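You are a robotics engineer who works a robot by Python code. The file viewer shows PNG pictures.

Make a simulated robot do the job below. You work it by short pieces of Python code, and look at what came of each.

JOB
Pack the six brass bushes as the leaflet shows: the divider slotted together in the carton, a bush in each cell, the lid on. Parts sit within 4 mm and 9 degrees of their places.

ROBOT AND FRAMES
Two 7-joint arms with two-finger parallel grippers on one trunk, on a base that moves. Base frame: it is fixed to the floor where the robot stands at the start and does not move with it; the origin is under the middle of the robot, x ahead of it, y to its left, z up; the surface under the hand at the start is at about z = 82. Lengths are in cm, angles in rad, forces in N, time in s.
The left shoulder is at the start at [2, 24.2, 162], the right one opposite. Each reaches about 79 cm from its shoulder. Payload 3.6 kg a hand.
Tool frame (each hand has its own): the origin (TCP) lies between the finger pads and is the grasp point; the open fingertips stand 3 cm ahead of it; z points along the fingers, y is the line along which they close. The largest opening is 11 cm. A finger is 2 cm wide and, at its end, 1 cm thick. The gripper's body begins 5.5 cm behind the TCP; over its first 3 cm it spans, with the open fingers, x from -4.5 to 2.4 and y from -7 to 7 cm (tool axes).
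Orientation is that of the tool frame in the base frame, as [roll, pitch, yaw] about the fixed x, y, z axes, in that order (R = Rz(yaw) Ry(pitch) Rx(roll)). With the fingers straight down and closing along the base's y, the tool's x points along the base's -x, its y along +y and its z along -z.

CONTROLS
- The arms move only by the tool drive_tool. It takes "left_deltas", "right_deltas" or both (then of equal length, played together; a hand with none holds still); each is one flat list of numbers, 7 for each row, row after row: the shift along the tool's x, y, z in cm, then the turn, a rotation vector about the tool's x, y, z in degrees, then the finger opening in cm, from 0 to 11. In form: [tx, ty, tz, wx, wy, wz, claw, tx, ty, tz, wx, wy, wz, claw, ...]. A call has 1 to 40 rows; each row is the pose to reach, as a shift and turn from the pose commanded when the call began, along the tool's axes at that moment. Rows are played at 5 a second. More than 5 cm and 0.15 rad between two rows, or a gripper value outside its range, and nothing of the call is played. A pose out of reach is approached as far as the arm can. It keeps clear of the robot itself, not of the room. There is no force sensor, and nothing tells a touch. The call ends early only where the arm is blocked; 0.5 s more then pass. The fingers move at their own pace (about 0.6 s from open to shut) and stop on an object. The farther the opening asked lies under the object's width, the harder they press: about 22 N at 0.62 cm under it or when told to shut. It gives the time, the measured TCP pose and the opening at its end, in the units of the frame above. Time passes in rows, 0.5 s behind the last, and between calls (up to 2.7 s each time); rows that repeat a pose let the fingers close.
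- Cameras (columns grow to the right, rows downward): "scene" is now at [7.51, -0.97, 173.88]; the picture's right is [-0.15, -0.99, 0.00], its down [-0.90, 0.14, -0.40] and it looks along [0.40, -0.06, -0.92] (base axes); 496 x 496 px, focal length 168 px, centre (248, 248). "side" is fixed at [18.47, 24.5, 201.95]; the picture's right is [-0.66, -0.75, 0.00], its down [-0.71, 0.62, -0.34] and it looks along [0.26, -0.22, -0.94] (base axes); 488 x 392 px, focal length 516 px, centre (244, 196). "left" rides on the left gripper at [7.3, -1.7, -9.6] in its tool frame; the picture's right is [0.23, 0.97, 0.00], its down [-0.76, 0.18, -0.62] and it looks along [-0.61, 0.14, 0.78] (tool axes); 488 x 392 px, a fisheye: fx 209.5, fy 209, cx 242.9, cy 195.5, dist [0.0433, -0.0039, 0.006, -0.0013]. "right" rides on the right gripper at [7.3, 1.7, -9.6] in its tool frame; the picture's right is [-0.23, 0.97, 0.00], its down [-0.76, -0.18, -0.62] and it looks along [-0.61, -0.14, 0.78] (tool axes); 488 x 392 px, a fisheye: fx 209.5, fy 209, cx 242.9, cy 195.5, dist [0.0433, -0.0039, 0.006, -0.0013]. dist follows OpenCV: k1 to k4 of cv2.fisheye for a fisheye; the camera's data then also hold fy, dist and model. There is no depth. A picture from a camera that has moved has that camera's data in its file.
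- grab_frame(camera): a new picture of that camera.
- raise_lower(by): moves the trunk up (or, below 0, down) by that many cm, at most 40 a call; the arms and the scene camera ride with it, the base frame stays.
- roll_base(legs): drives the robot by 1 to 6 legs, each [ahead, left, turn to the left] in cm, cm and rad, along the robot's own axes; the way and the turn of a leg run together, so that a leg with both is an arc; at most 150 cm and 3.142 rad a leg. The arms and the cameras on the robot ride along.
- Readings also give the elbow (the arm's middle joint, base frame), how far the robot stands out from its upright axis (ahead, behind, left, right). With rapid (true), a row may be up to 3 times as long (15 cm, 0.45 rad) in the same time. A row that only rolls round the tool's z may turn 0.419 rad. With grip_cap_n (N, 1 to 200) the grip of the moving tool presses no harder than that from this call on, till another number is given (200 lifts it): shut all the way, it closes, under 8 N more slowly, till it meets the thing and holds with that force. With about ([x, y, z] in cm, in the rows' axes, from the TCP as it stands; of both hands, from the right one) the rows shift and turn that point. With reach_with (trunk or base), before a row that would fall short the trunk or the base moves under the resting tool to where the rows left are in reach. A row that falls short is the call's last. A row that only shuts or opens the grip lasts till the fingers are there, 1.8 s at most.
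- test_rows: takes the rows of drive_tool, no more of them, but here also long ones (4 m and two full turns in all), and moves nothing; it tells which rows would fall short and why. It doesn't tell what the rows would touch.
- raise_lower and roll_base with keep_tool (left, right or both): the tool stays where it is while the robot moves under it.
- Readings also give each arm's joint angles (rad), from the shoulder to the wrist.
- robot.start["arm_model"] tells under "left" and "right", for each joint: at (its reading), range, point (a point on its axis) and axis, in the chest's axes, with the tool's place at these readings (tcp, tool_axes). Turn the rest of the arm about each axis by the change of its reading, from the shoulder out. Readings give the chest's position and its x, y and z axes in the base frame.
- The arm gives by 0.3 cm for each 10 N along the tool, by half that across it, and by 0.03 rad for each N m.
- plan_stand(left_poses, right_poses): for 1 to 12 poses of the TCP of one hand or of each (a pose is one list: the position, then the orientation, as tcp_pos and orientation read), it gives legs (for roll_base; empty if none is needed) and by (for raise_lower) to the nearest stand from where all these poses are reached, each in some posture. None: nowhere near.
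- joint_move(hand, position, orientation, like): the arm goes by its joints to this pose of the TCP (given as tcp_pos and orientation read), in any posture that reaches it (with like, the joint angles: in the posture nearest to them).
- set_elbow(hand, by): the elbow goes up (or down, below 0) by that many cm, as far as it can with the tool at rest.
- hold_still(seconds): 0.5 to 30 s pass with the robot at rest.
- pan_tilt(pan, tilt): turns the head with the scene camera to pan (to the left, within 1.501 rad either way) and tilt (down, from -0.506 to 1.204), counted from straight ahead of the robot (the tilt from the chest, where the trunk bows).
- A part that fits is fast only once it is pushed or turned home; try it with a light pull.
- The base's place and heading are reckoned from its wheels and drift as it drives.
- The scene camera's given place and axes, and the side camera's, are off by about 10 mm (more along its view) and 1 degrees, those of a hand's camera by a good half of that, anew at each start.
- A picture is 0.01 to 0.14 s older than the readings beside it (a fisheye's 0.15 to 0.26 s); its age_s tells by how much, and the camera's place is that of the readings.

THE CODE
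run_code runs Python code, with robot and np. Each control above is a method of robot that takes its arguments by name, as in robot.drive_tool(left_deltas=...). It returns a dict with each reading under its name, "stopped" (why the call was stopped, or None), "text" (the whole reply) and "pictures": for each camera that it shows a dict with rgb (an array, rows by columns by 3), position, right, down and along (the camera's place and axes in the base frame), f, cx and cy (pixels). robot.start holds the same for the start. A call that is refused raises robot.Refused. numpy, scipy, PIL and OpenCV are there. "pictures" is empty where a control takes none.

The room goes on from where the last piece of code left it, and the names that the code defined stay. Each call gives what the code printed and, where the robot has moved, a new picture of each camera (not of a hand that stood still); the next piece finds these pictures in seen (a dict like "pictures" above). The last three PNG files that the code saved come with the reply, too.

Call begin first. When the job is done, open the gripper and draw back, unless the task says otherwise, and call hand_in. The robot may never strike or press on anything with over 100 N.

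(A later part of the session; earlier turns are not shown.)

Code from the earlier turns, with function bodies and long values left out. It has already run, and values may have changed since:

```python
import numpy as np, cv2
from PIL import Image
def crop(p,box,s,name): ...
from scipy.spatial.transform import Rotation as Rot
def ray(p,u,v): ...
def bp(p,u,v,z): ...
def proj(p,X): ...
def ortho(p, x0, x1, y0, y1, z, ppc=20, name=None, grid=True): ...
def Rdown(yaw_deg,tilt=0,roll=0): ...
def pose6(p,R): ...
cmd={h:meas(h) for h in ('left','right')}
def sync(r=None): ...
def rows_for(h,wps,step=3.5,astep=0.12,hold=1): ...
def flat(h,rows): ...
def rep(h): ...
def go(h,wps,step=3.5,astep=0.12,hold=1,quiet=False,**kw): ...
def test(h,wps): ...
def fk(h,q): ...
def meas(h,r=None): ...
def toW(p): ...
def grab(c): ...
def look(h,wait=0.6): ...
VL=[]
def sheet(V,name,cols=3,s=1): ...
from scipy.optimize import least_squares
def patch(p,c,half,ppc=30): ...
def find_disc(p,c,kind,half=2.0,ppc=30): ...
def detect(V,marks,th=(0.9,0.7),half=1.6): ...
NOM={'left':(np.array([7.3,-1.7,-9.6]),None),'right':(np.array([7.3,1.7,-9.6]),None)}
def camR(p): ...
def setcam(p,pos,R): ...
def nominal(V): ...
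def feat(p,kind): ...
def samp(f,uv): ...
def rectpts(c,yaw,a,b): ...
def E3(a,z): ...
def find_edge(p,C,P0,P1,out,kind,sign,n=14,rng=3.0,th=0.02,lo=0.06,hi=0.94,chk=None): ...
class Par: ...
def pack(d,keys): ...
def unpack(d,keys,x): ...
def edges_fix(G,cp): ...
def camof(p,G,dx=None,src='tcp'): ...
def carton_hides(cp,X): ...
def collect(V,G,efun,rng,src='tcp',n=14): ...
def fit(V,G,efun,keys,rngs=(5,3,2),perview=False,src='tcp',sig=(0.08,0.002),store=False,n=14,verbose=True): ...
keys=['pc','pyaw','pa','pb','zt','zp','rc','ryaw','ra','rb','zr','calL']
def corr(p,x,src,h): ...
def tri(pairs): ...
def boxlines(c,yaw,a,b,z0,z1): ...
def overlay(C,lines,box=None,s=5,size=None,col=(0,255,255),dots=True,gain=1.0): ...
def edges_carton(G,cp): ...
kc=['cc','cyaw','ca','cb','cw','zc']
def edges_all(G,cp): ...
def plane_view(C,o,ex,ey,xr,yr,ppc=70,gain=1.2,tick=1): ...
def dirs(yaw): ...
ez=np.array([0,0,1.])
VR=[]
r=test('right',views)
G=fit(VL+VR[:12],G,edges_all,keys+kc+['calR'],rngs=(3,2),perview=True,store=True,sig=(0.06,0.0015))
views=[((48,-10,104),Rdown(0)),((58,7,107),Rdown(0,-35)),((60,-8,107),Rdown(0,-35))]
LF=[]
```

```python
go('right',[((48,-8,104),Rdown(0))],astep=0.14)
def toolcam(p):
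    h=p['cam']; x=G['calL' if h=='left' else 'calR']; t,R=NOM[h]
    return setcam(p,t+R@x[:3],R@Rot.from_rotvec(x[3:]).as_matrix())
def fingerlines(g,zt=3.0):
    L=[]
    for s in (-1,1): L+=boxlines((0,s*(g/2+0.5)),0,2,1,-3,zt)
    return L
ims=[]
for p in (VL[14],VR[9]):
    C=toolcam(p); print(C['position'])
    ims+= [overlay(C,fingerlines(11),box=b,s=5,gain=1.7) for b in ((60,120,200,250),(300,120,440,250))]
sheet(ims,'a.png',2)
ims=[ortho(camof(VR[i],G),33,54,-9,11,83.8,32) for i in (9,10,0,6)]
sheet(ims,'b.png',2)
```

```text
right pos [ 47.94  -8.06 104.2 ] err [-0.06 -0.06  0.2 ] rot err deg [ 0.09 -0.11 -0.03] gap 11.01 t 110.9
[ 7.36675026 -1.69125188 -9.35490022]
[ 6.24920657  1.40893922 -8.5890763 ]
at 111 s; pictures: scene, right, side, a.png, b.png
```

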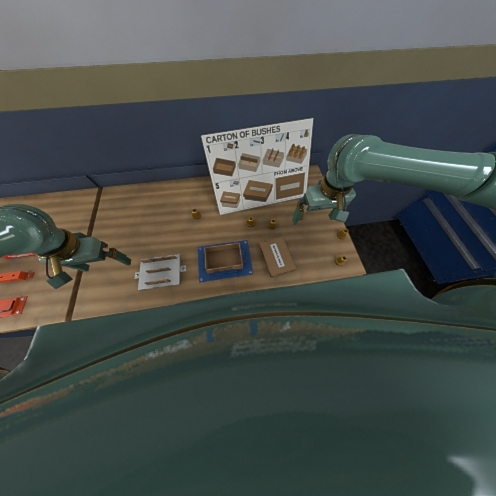

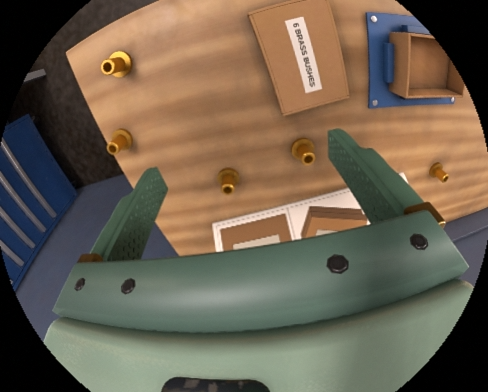

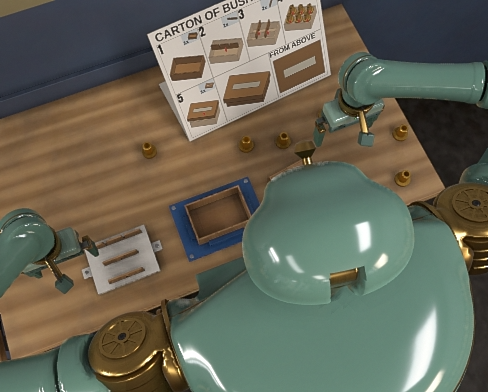

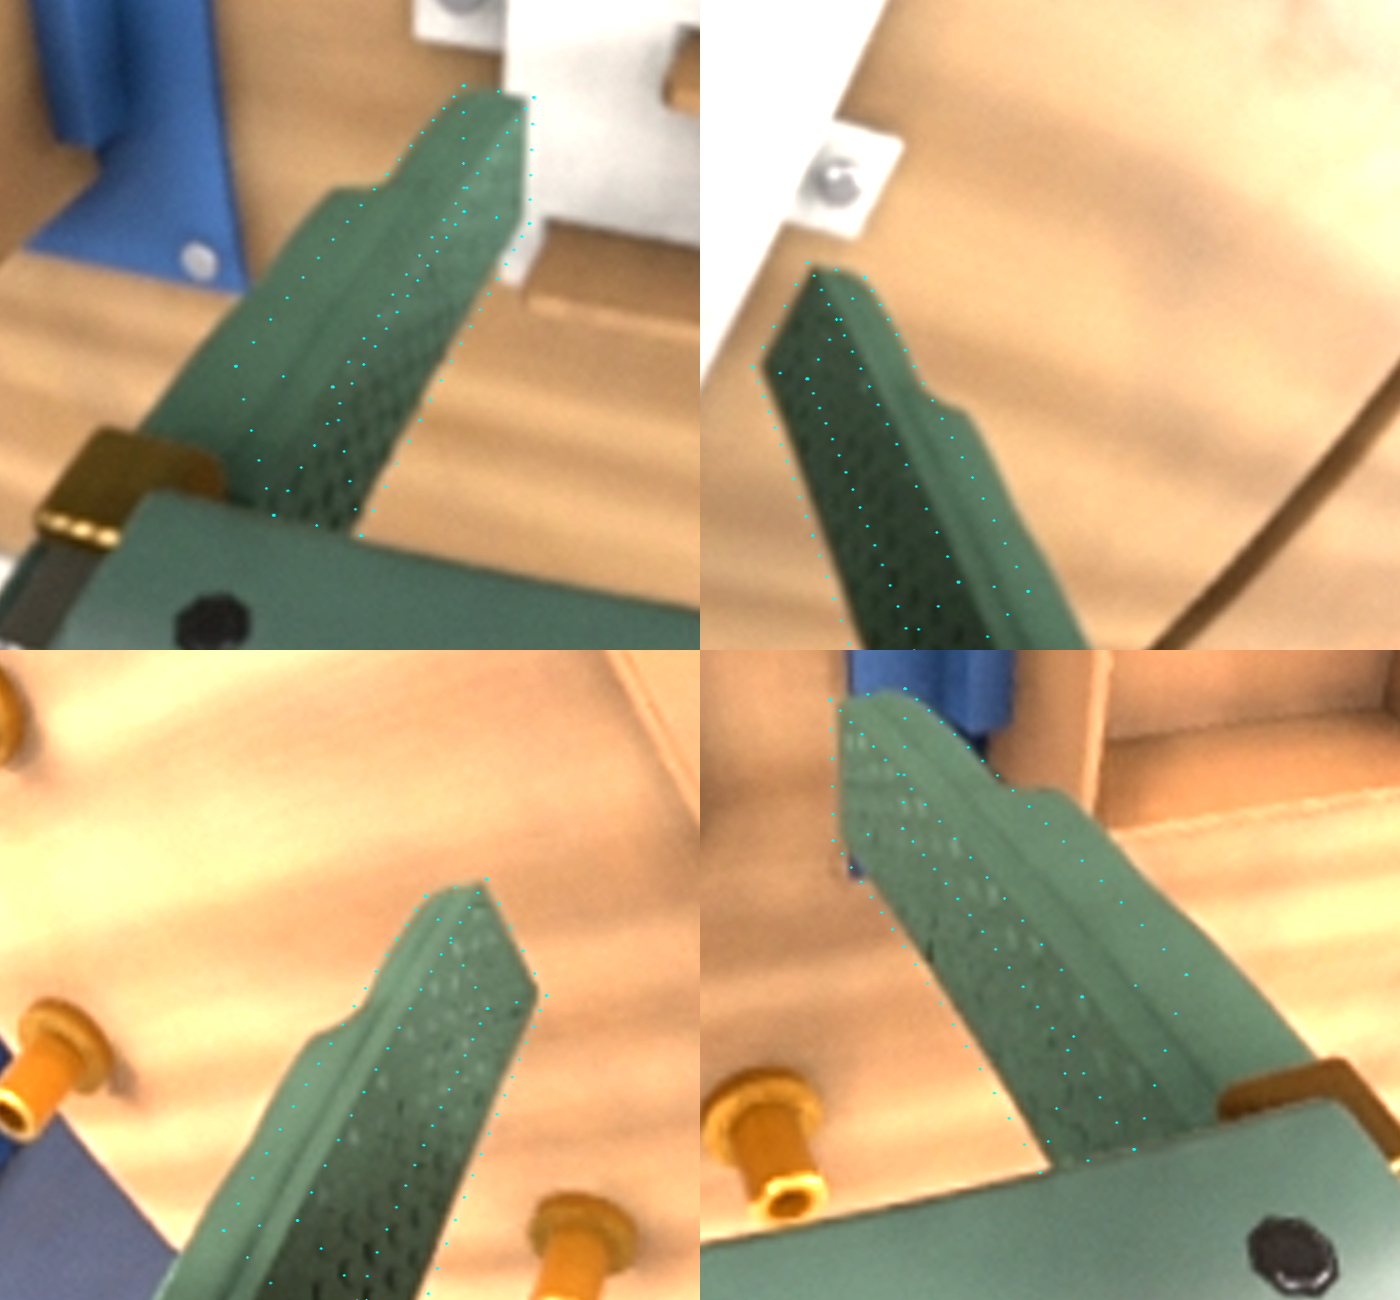

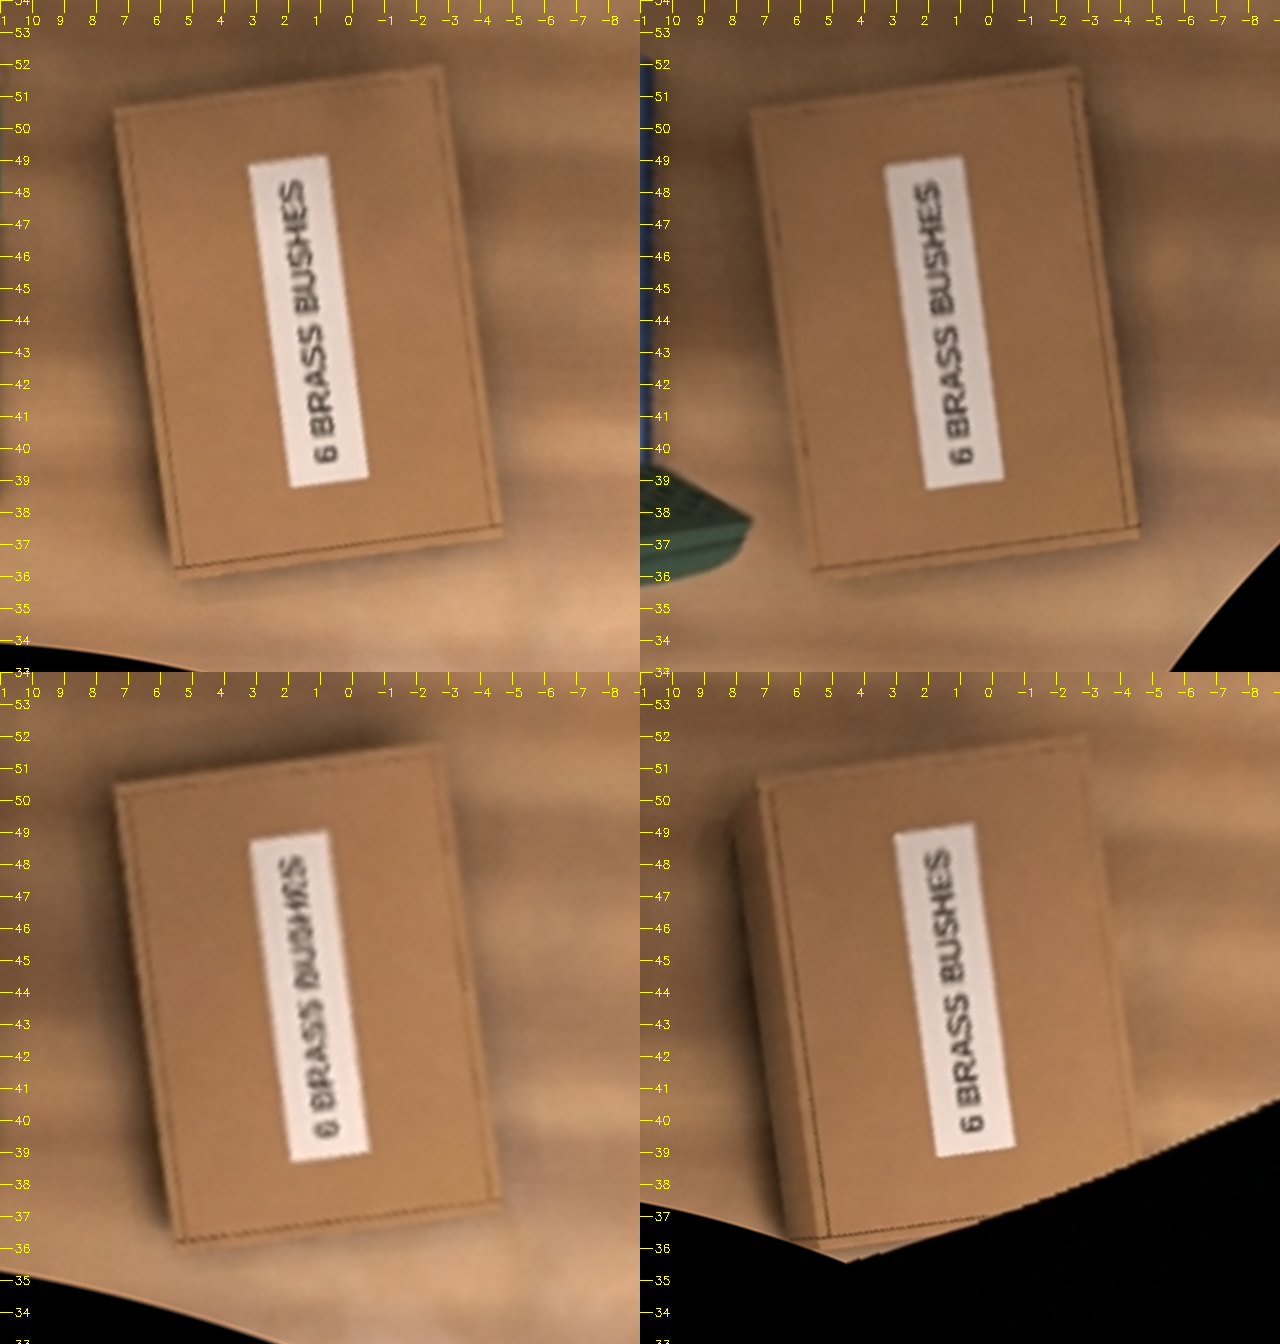

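```python
G.update(lc=np.array([44.0,1.35]),lyaw=7.3,la=10.15,lb=2.45,zl=84.0)
def edges_label(G,cp):
    E=[]; po=rectpts(G['lc'],G['lyaw'],G['la'],G['lb'])
    for i in range(4):
        a,b=po[i],po[(i+1)%4]; t=(b-a)/np.linalg.norm(b-a); o=np.array([t[1],-t[0],0])
        E.append((E3(a,G['zl']),E3(b,G['zl']),o,'lum',-1,0.04,'label',True))
    return E
G=fit([VR[i] for i in (0,1,2,4,6,7,8,9,10,11)],G,edges_label,['lc','lyaw','la','lb','zl'],rngs=(4,2))
ims=[ortho(camof(VR[i],G),52,68,-20,14,85.7,22) for i in (11,12,3,5)]
sheet(ims,'a.png',2)
ims=[ortho(camof(p,G),32,54,-36,-18,85.7,26) for p in (VR[12],VR[13],VR[14])]
sheet(ims,'b.png',3)
ims=[ortho(camof(p,G),62,76,25,39,85.7,26) for p in (VL[0],VL[3],VL[4],VL[11],VR[4],VR[7])]
sheet(ims,'c.png',3)
```

```text
n 465 rms 0.108 med 0.069
n 476 rms 0.107 med 0.058
{'lc': [43.835, 1.395], 'lyaw': 7.428, 'la': 9.984, 'lb': 2.426, 'zl': 84.168}
at 111 s; pictures: a.png, b.png, c.png
```

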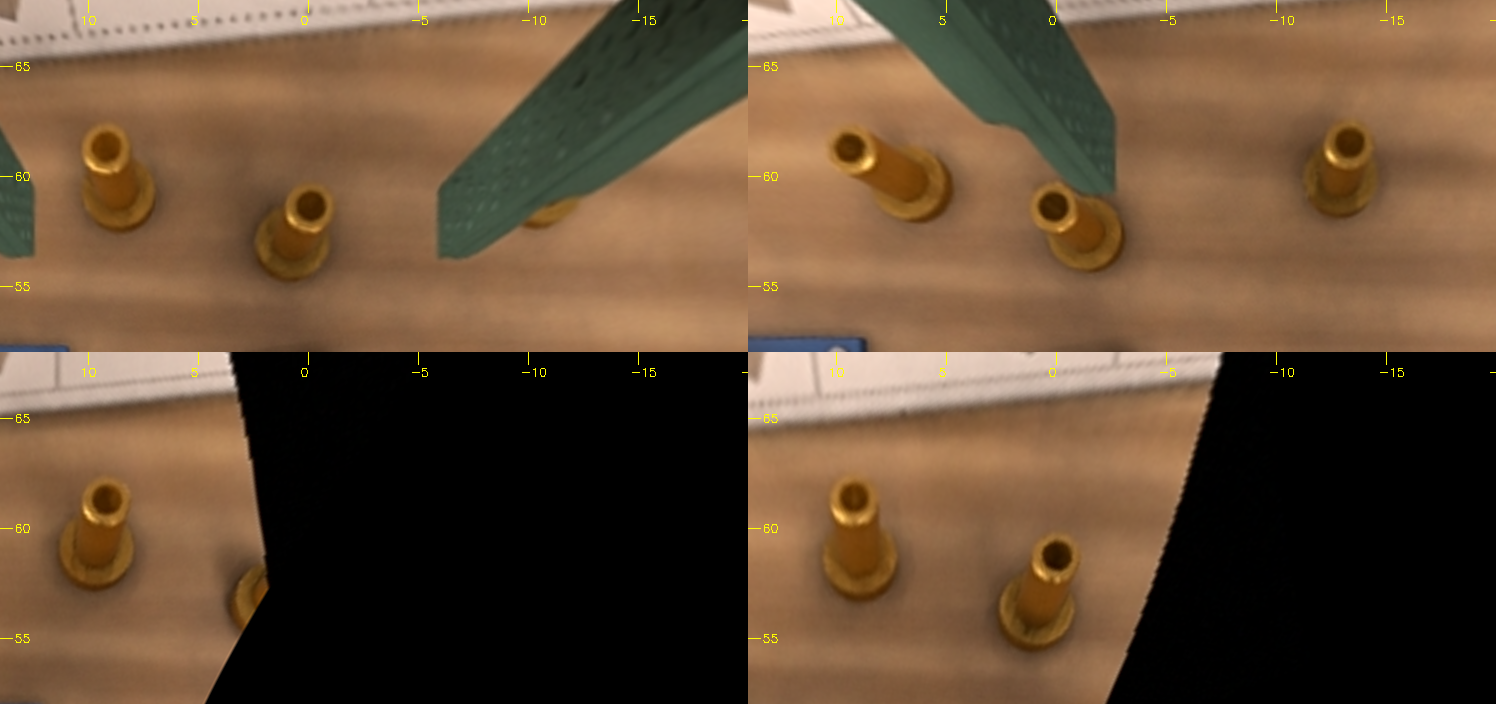

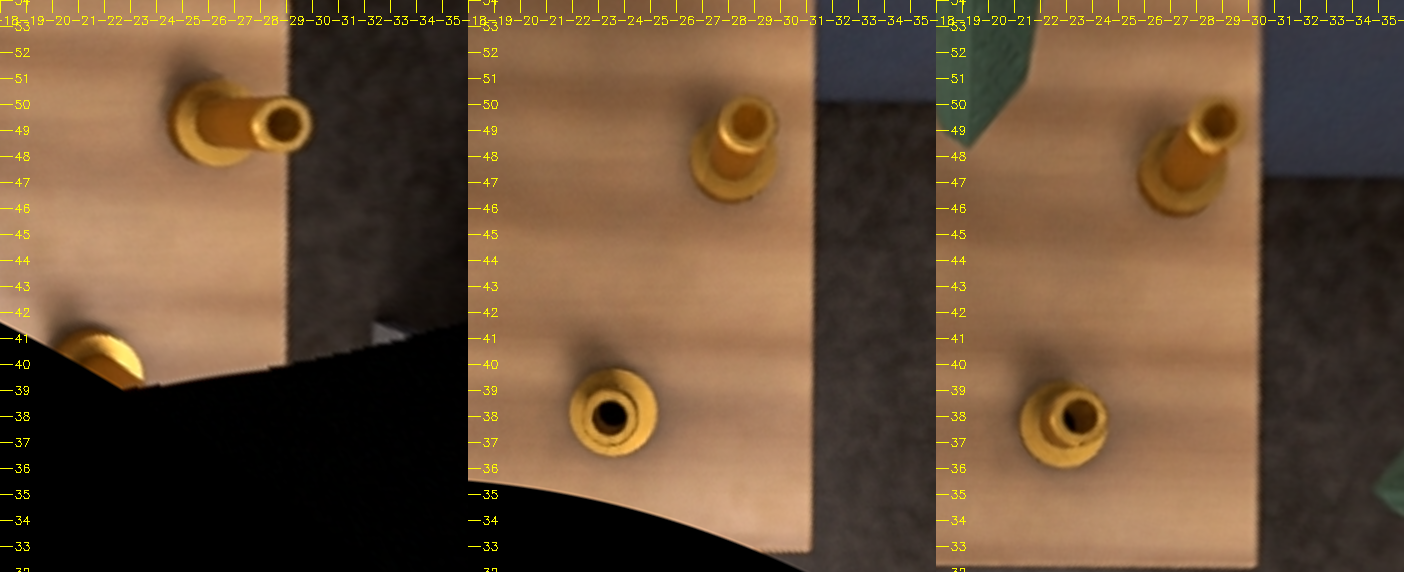

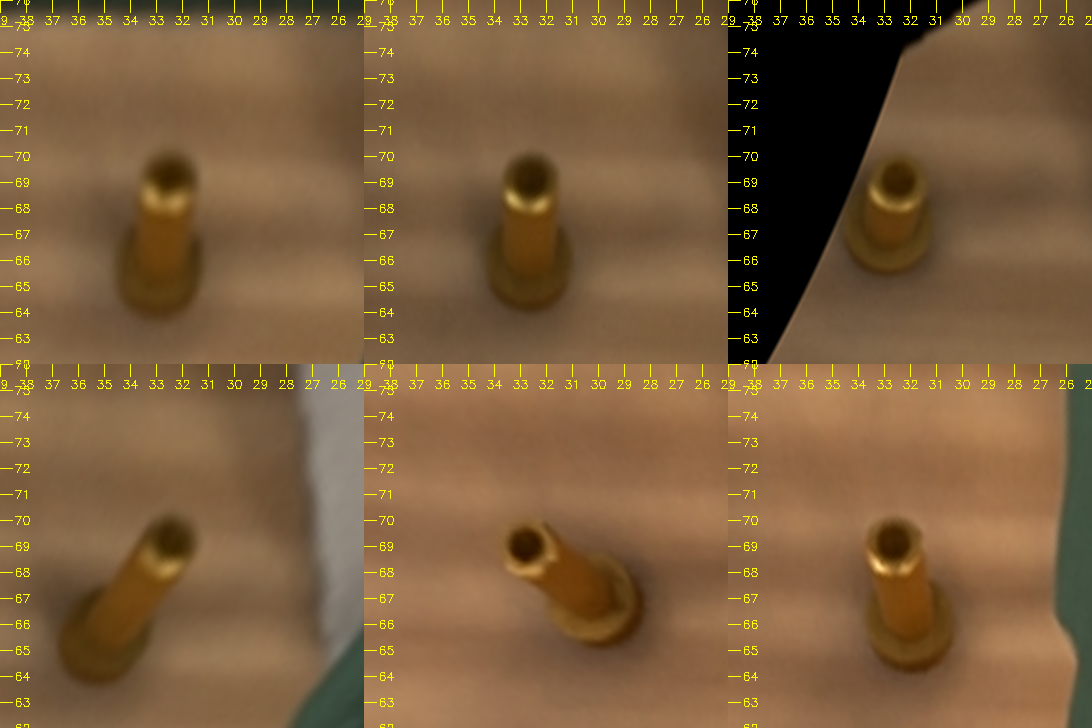

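```python
def truepose(p):
    C=camof(p,G); T=toolcam(p); R=camR(C)@camR(T).T
    return C['position']-R@T['position'],R
def localize(p,efun=None,sig=(0.1,0.0015),rngs=(3,2,1.5),verbose=True):
    p['dx']=np.zeros(6)
    fit([p],G,efun or edges_all,[],rngs=rngs,perview=True,store=True,sig=sig,n=20,verbose=False)
    t,R=truepose(p); pc,Rc=cmd[p['cam']]
    if verbose: print('vis pose',t.round(2),'vis-cmd',(t-pc).round(2),'rot',Rot.from_matrix(R@Rc.T).as_rotvec(degrees=True).round(2),'dx',p['dx'][:3].round(2),np.degrees(p['dx'][3:]).round(2))
    return t,R
eu,ev=dirs(G['ryaw']); rc=E3(G['rc'],0); YAW=-0.3
ims=[plane_view(camof(VL[i],G),rc+ez*85.5,ev,eu,(-7.5,7.5),(-5.5,5.5),45) for i in (6,14,13,12)]
sheet(ims,'b.png',2)
pl=rc+4.5*eu
go('left',[((pl[0],pl[1],97),Rdown(-90+YAW),3.0),((pl[0],pl[1],90),None,3.0,2.0)],astep=0.14)
p=look('left'); localize(p); A1=p
C=camof(p,G)
L=boxlines(pl,G['ryaw'],0.4,12.7,83,85.5)
Image.fromarray(overlay(C,L,box=(130,20,370,270),s=4.5,gain=1.3)).save('a.png')
```

```text
left pos [49.36 47.36 90.07] err [ 0.05 -0.04  0.07] rot err deg [0.   0.03 0.14] gap 2.98 t 114.7
vis pose [49.41 47.45 90.  ] vis-cmd [0.1  0.05 0.  ] rot [ 0.   -0.04  0.15] dx [ 0.03  0.06 -0.07] [-0.01 -0.02  0.01]
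at 115 s; pictures: scene, left, side, b.png, a.png
```

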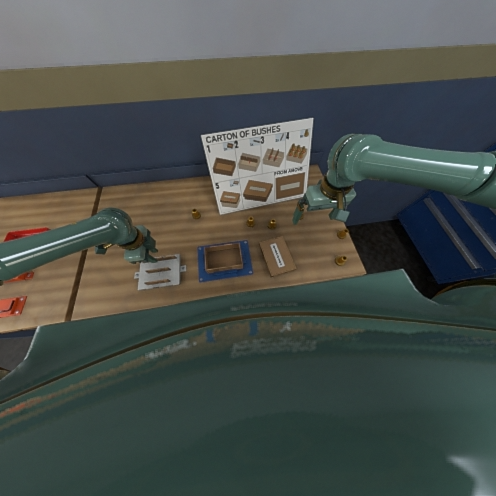

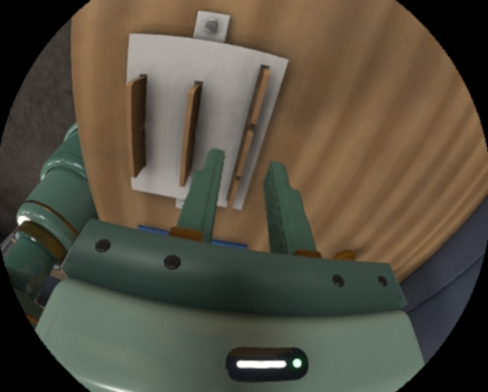

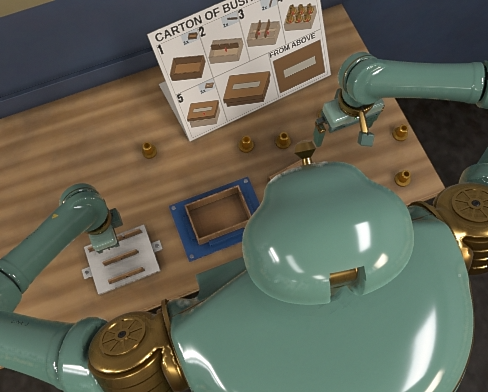

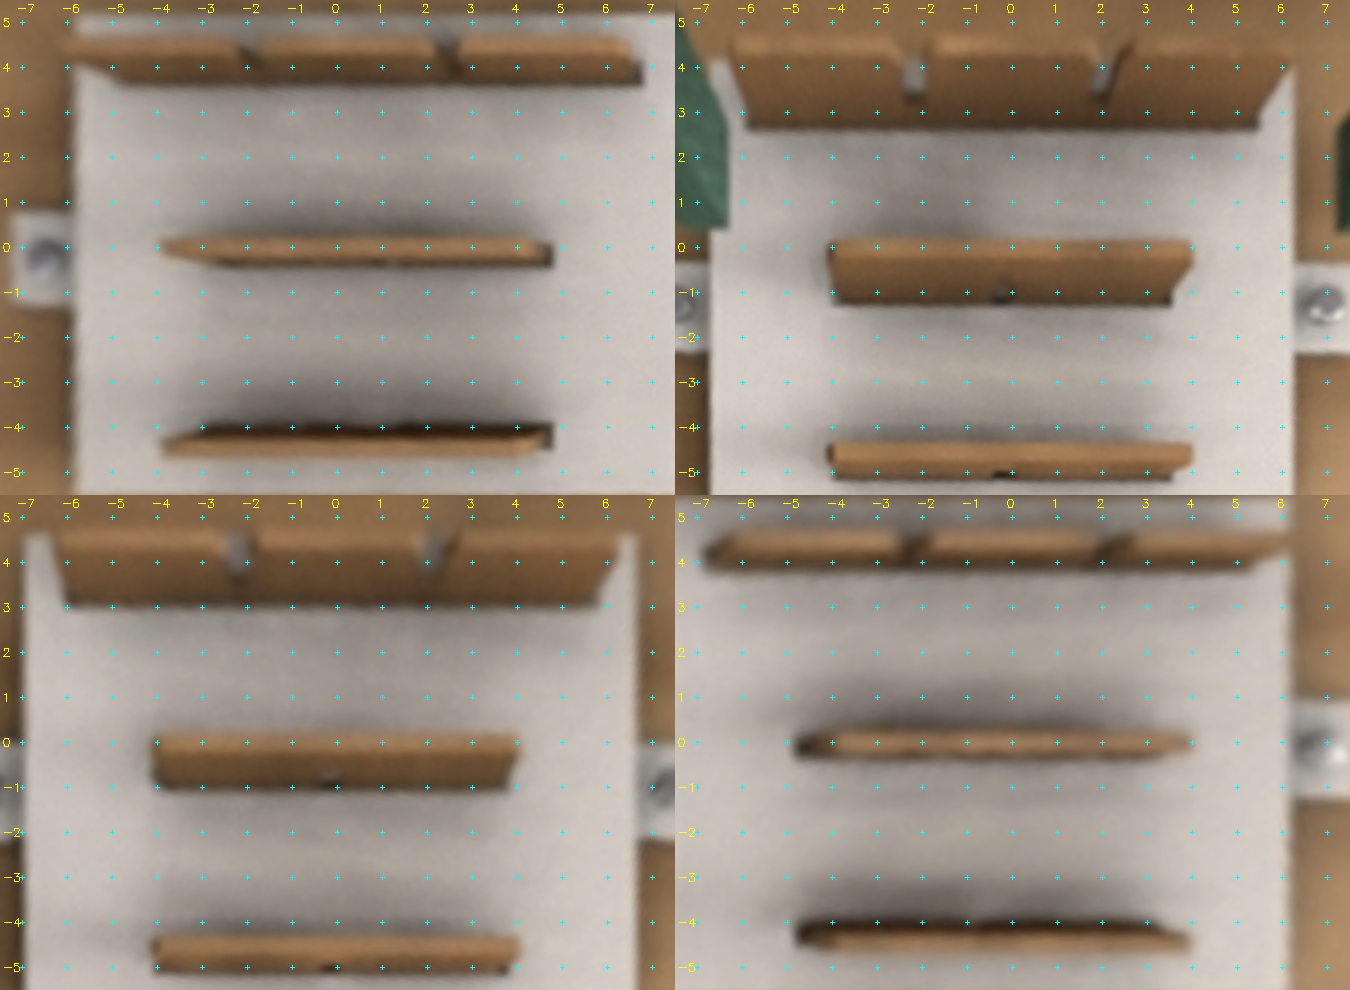

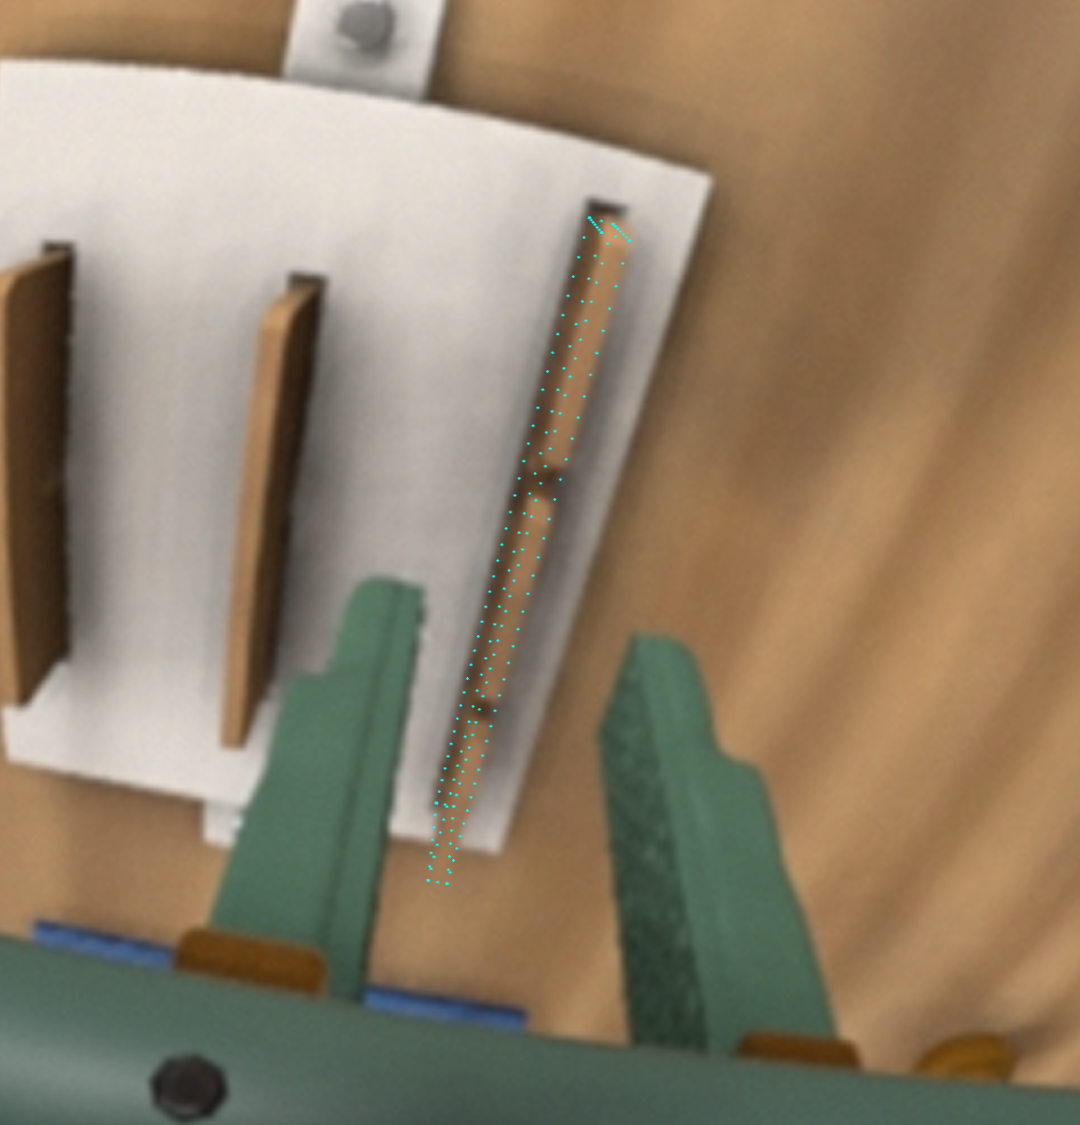

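```python
def servo(h,tgt,Rt,tol=0.05,it=3,efun=None,usez=True,rot=True):
    tgt=np.array(tgt,float)
    for k in range(it+1):
        p=look(h); t,R=localize(p,efun,verbose=False)
        e=tgt-t; er=Rot.from_matrix(Rt@R.T).as_rotvec()
        print('  err to go',e.round(2),np.degrees(er).round(2),'dx',p['dx'][:3].round(2))
        if not usez: e[2]=0
        if (abs(e).max()<tol and np.degrees(abs(er)).max()<0.3) or k==it: break
        assert abs(e).max()<0.6 and abs(er).max()<0.03
        pc,Rc=cmd[h]
        go(h,[(pc+0.85*e,Rot.from_rotvec(0.85*er*rot).as_matrix()@Rc)],quiet=True)
    return p
go('left',[((pl[0]-0.08,pl[1]-0.03,86.7),None,2.4,1.0)])
p=servo('left',(pl[0],pl[1],86.7),Rdown(-90+YAW))
C=camof(p,G); t,R=truepose(p)
FL=[(t+R@a,t+R@b) for a,b in fingerlines(p['gap'])]
Image.fromarray(overlay(C,L+FL,box=(130,20,370,270),s=4.5,gain=1.3)).save('a.png')
```

```text
left pos [49.4  47.6  86.75] err [0.16 0.23 0.05] rot err deg [0.   0.15 0.14] gap 2.41 t 116.4
  err to go [-0.06 -0.07 -0.  ] [-0.    0.05 -0.13] dx [-0.03 -0.06 -0.08]
  err to go [0.03 0.02 0.03] [-0.02  0.04 -0.09] dx [-0.04  0.01 -0.07]
at 118 s; pictures: scene, left, side, a.png
```

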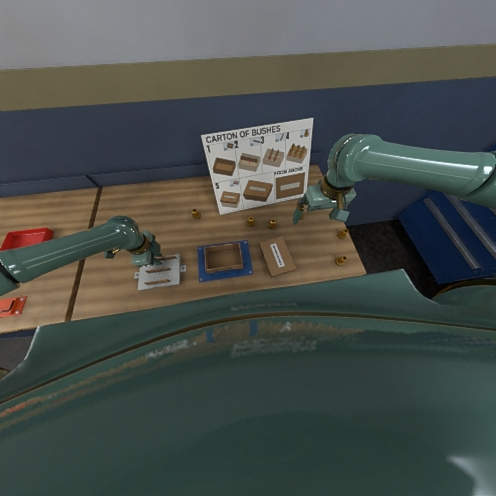

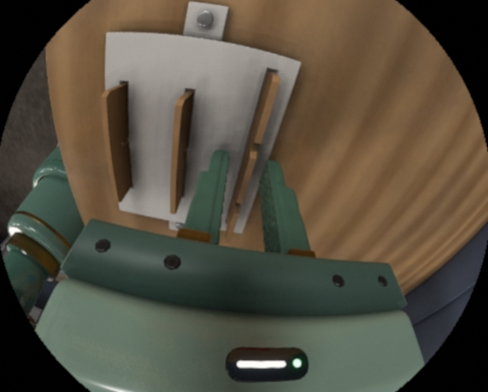

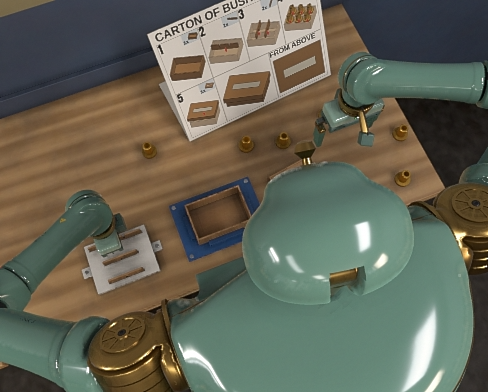

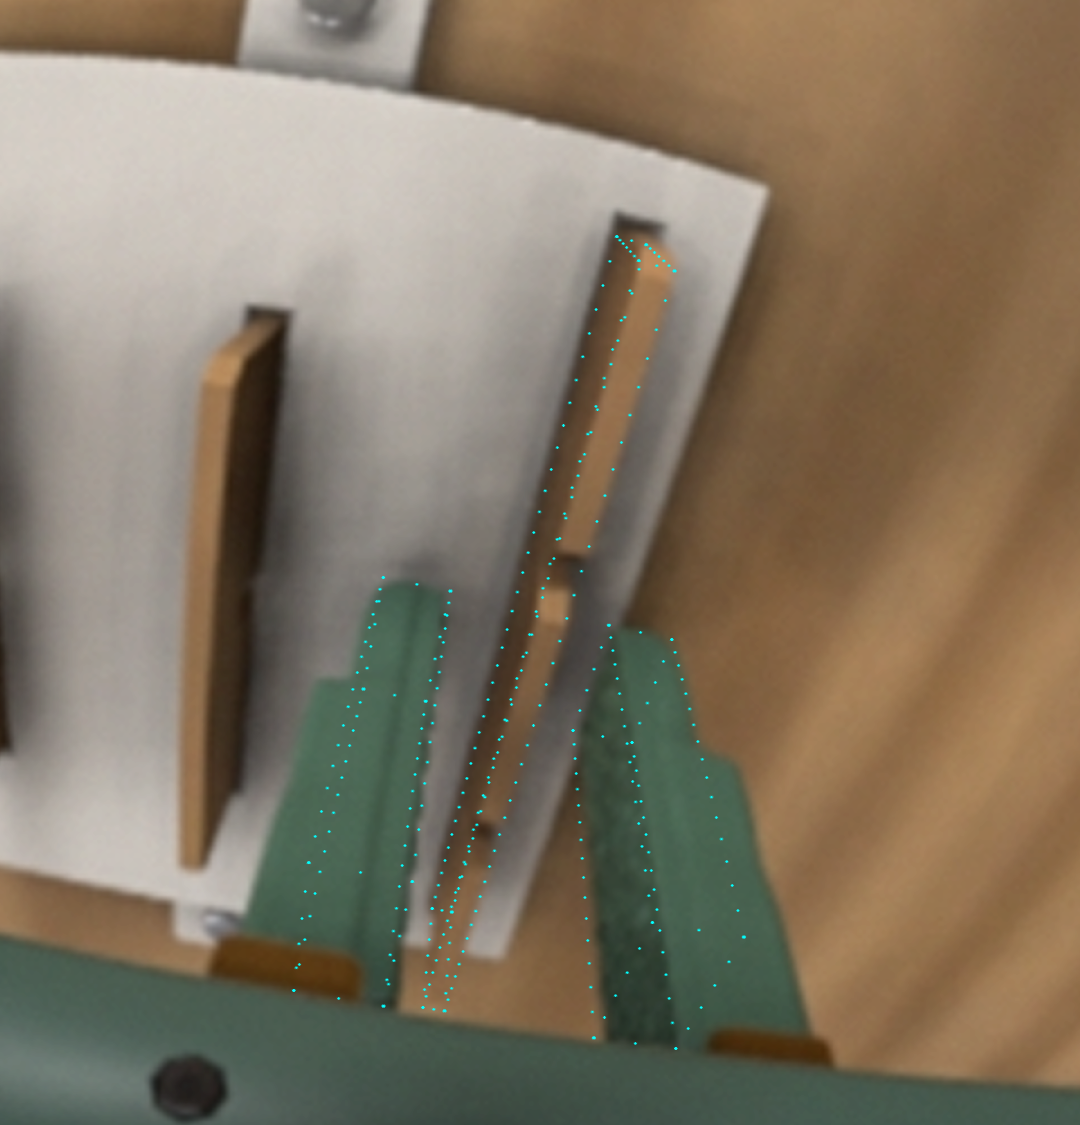

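```python
go('left',[(None,None,1.0)],hold=1)
go('left',[(None,None,0.0)],hold=4,grip_cap_n=7)
go('left',[(None,None,0.0)],hold=2,grip_cap_n=14)
p0=look('left'); tg,Rg=localize(p0)
pc=cmd['left'][0]
go('left',[(pc+[0,0,1.5],None,None,0.5),(pc+[0,0,7],None,None,1.5)])
p1=look('left'); localize(p1)
Lt=[(Rg.T@(a-tg),Rg.T@(b-tg)) for a,b in boxlines(pl,G['ryaw'],0.4,12.7,82.2,85.5)]
sheet([overlay(toolcam(q),Lt,box=(180,30,330,270),s=4.5,gain=1.3) for q in (p0,p1)],'a.png',2)
```

```text
left pos [49.3  47.32 86.72] err [0.12 0.01 0.02] rot err deg [ 0.   -0.01  0.26] gap 1.0 t 118.9
left pos [49.37 47.33 86.72] err [0.19 0.02 0.02] rot err deg [0.   0.11 0.26] gap 0.39 t 120.3
left pos [49.35 47.35 86.74] err [0.16 0.03 0.04] rot err deg [0.   0.11 0.26] gap 0.36 t 121.0
vis pose [49.3  47.41 86.71] vis-cmd [0.12 0.09 0.02] rot [0.03 0.03 0.19] dx [-0.04  0.02 -0.07] [-0.03 -0.01  0.01]
left pos [49.18 47.48 93.65] err [ 0.    0.16 -0.05] rot err deg [0.   0.11 0.26] gap 0.36 t 123.4
vis pose [49.26 47.49 93.75] vis-cmd [0.07 0.18 0.05] rot [0.01 0.07 0.2 ] dx [0.07 0.   0.09] [-0.02 -0.   -0.02]
at 124 s; pictures: scene, left, side, a.png
```

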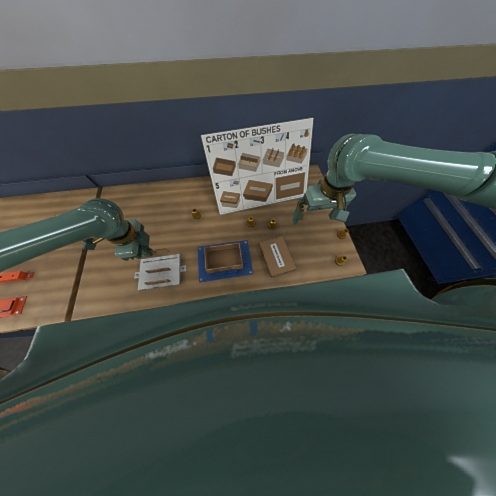

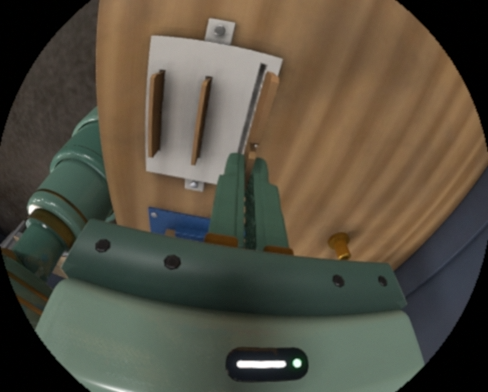

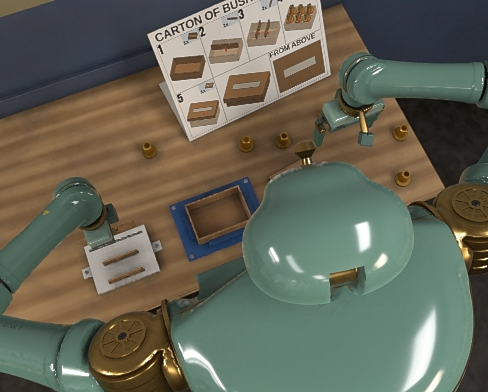

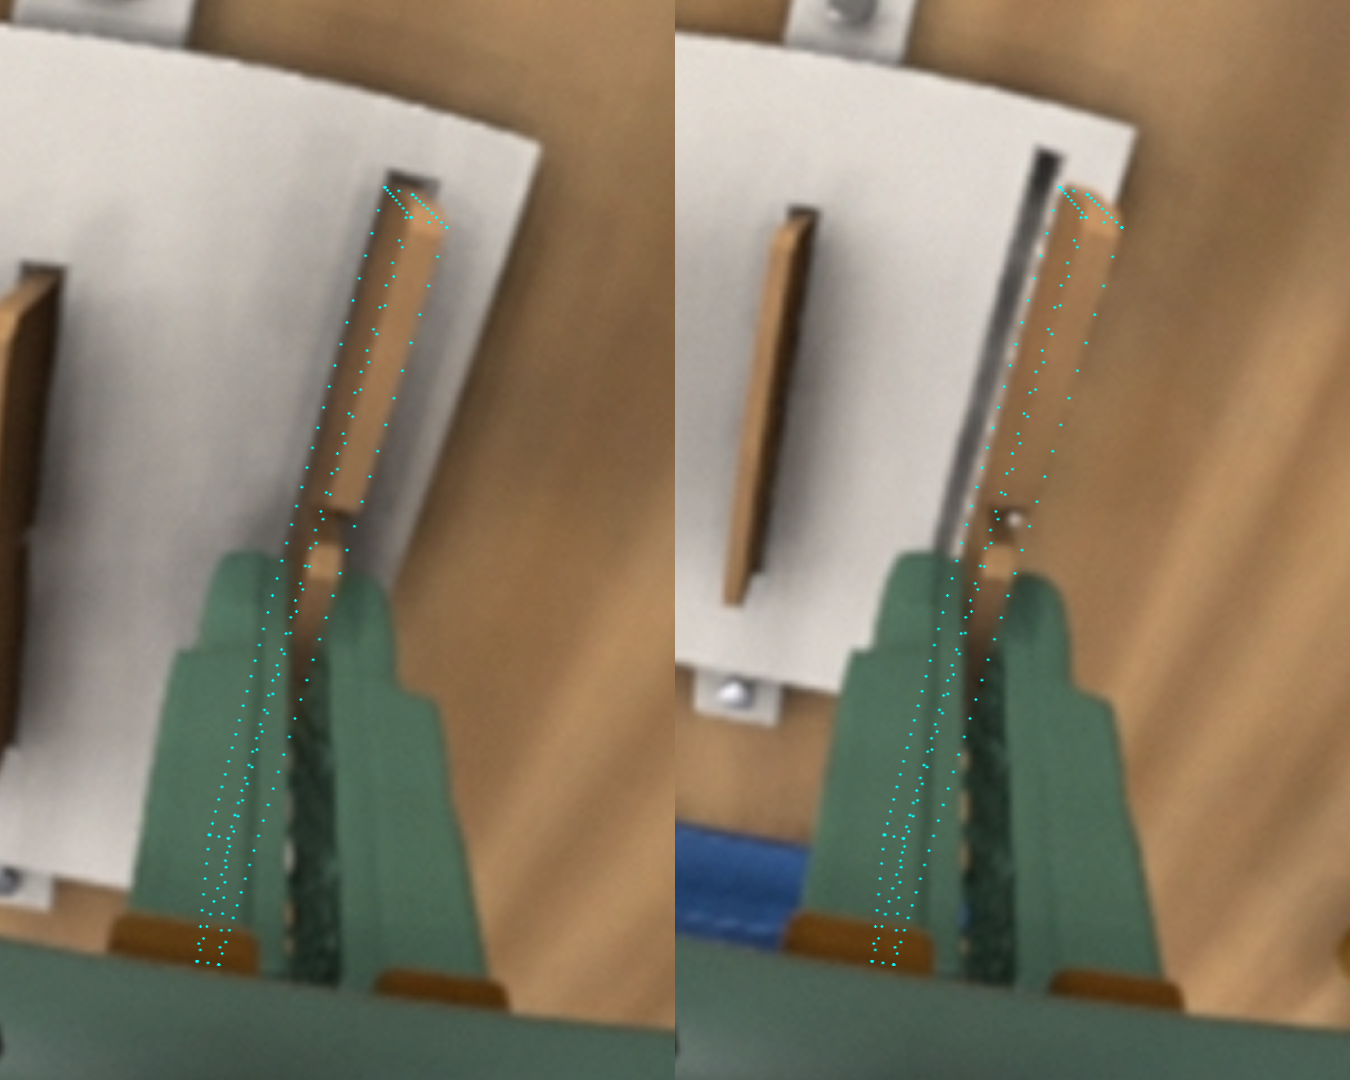

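```python
TG_long=(tg.copy(),Rg.copy())
go('left',[((48,44,96),None),((46,26,96),Rdown(0))],astep=0.12)
wp=[((47,2,100),Rdown(60,-15)),((47,9,95),Rdown(90,-35))]
r=test('right',wp)
if 'every row' in r['text']:
    go('right',wp,astep=0.14)
    pL=look('left'); tl,Rl=localize(pL)
    pR=grab('right'); localize(pR)
    im=plane_view(camof(pR,G),tl,Rl[:,0],-Rl[:,2],(-7.5,7.5),(-6,1),80,gain=1.2)
    Image.fromarray(im).save('a.png')
```

```text
left pos [46.   25.98 96.  ] err [ 0.   -0.02  0.  ] rot err deg [-0.21  0.11 -0.09] gap 0.35 t 127.8
every row is in reach
right pos [46.85  8.96 95.22] err [-0.15 -0.04  0.22] rot err deg [ 0.01 -0.07 -0.06] gap 11.01 t 131.0
vis pose [46.06 26.07 96.01] vis-cmd [0.06 0.07 0.01] rot [-0.22  0.06 -0.05] dx [ 0.06  0.   -0.05] [-0.07 -0.    0.02]
vis pose [46.79  9.18 95.42] vis-cmd [-0.21  0.18  0.42] rot [-1.64 -0.07 -0.45] dx [-0.06  0.09  0.18] [-1.58 -0.   -0.32]
at 132 s; pictures: scene, right, left, side, a.png
```

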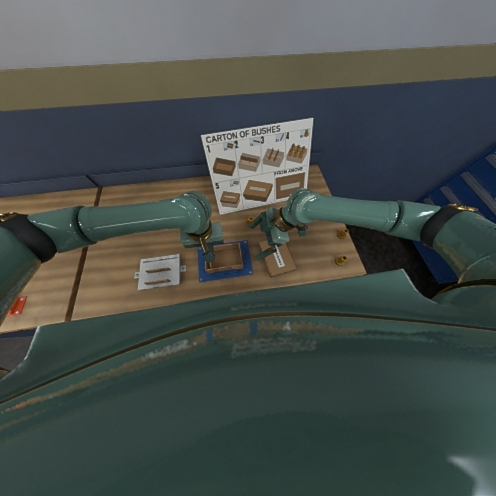

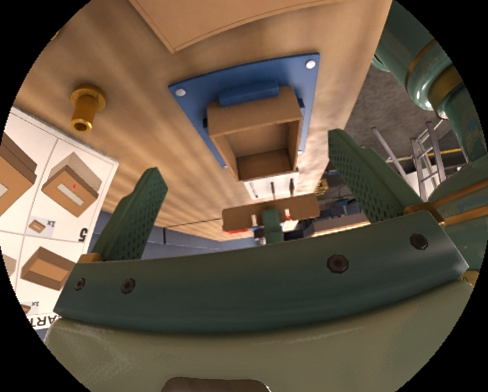

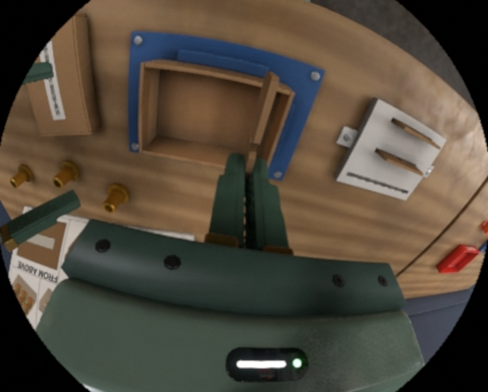

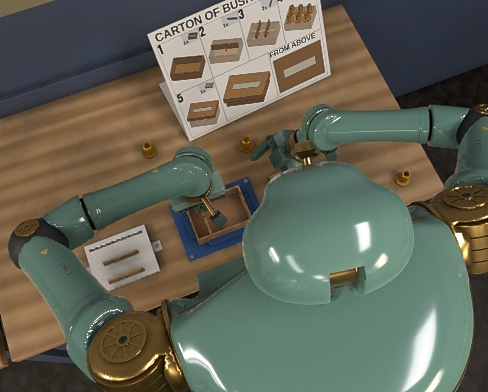

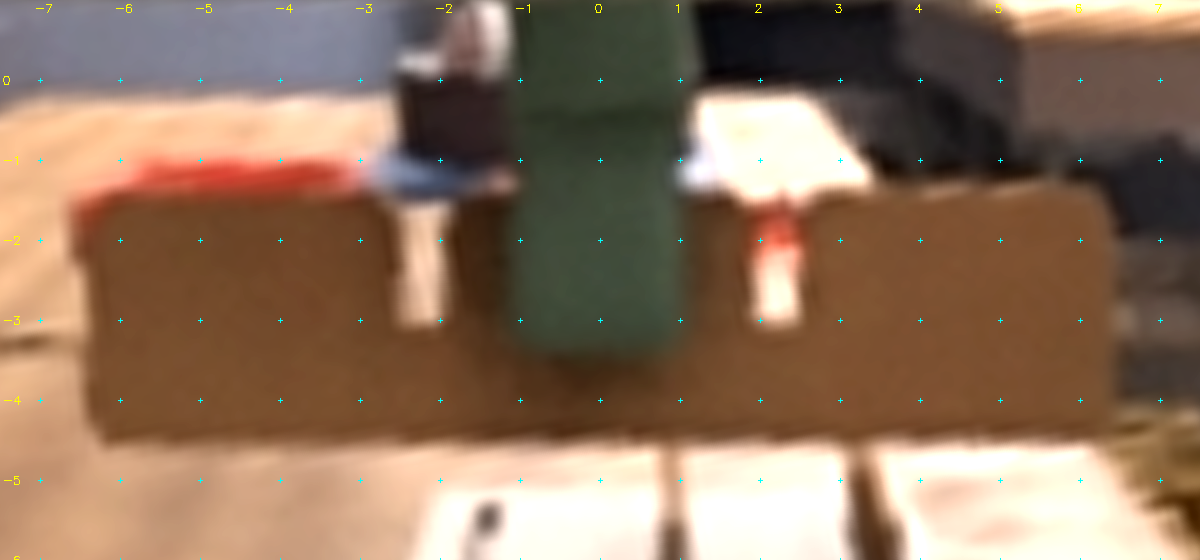

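```python
def localize(p,efun=None,sig=(0.08,0.0015),rngs=(2.5,1.8,1.5),verbose=True):
    efun=efun or edges_all
    dx=np.zeros(6); p['dx']=dx; sg=np.r_[[sig[0]]*3,[sig[1]]*3]
    E=efun(G,p['position']); q=dict(p); q['right'],q['down'],q['along']=np.eye(3)
    for rng in rngs:
        obs=collect([p],G,efun,rng,'avg',20)
        rays=[np.array([ray(q,*a) for a in o[3]]) for o in obs]
        def f(x):
            C=camof(p,G,x*sg); R=camR(C); out=[]
            for (i,j,ts,uv,nr),rr in zip(obs,rays):
                P0,P1=E[j][:2]; nn=np.cross(P0-C['position'],P1-P0); nn/=np.linalg.norm(nn)
                r=rr@(R.T@nn)*209.5; r=np.sign(r)*0.5*np.sqrt(np.log1p((r/0.5)**2))
                out.append(r/0.25/np.sqrt(max(1,len(ts)/3)))
            return np.concatenate(out+[x])
        s=least_squares(f,p['dx']/sg); p['dx']=s.x*sg
    p['nobs']=sum(len(o[2]) for o in obs); p['res']=np.sqrt(np.mean(s.fun**2))
    t,R=truepose(p); pc,Rc=cmd[p['cam']]
    if verbose: print('vis pose',t.round(2),'vis-cmd',(t-pc).round(2),'rot',Rot.from_matrix(R@Rc.T).as_rotvec(degrees=True).round(2),'dx',p['dx'][:3].round(2),np.degrees(p['dx'][3:]).round(2),'n',p['nobs'],'res',p['res'].round(2))
    return t,R
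tl,Rl=localize(pL); localize(pR); localize(p0)
im=plane_view(camof(pR,G),tl+0.2*Rl[:,1]*-1,Rl[:,0],-Rl[:,2],(-7.5,7.5),(-6,1),80,gain=1.2)
im2=plane_view(camof(pR,G,np.zeros(6)),tl+0.2*Rl[:,1]*-1,Rl[:,0],-Rl[:,2],(-7.5,7.5),(-6,1),80,gain=1.2)
Image.fromarray(np.vstack([im,im2])).save('a.png')
E=edges_all(G,pR['position'])
Image.fromarray(overlay(camof(pR,G),[e[:2] for e in E],box=(150,30,350,230),s=5)).save('b.png')
```

```text
vis pose [46.06 26.07 96.01] vis-cmd [0.06 0.07 0.01] rot [-0.22  0.06 -0.06] dx [ 0.06 -0.   -0.05] [-0.07 -0.01  0.02] n 220 res 0.26
vis pose [46.84  9.02 95.17] vis-cmd [-0.16  0.02  0.17] rot [-0.19 -0.05 -0.17] dx [-0.01 -0.06 -0.07] [-0.14  0.02 -0.04] n 149 res 0.61
vis pose [49.3  47.41 86.71] vis-cmd [ 3.3  21.41 -9.29] rot [-3.000e-02  8.000e-02 -9.023e+01] dx [-0.04  0.02 -0.07] [-0.02 -0.01  0.01] n 48 res 0.31
at 132 s; pictures: a.png, b.png
```

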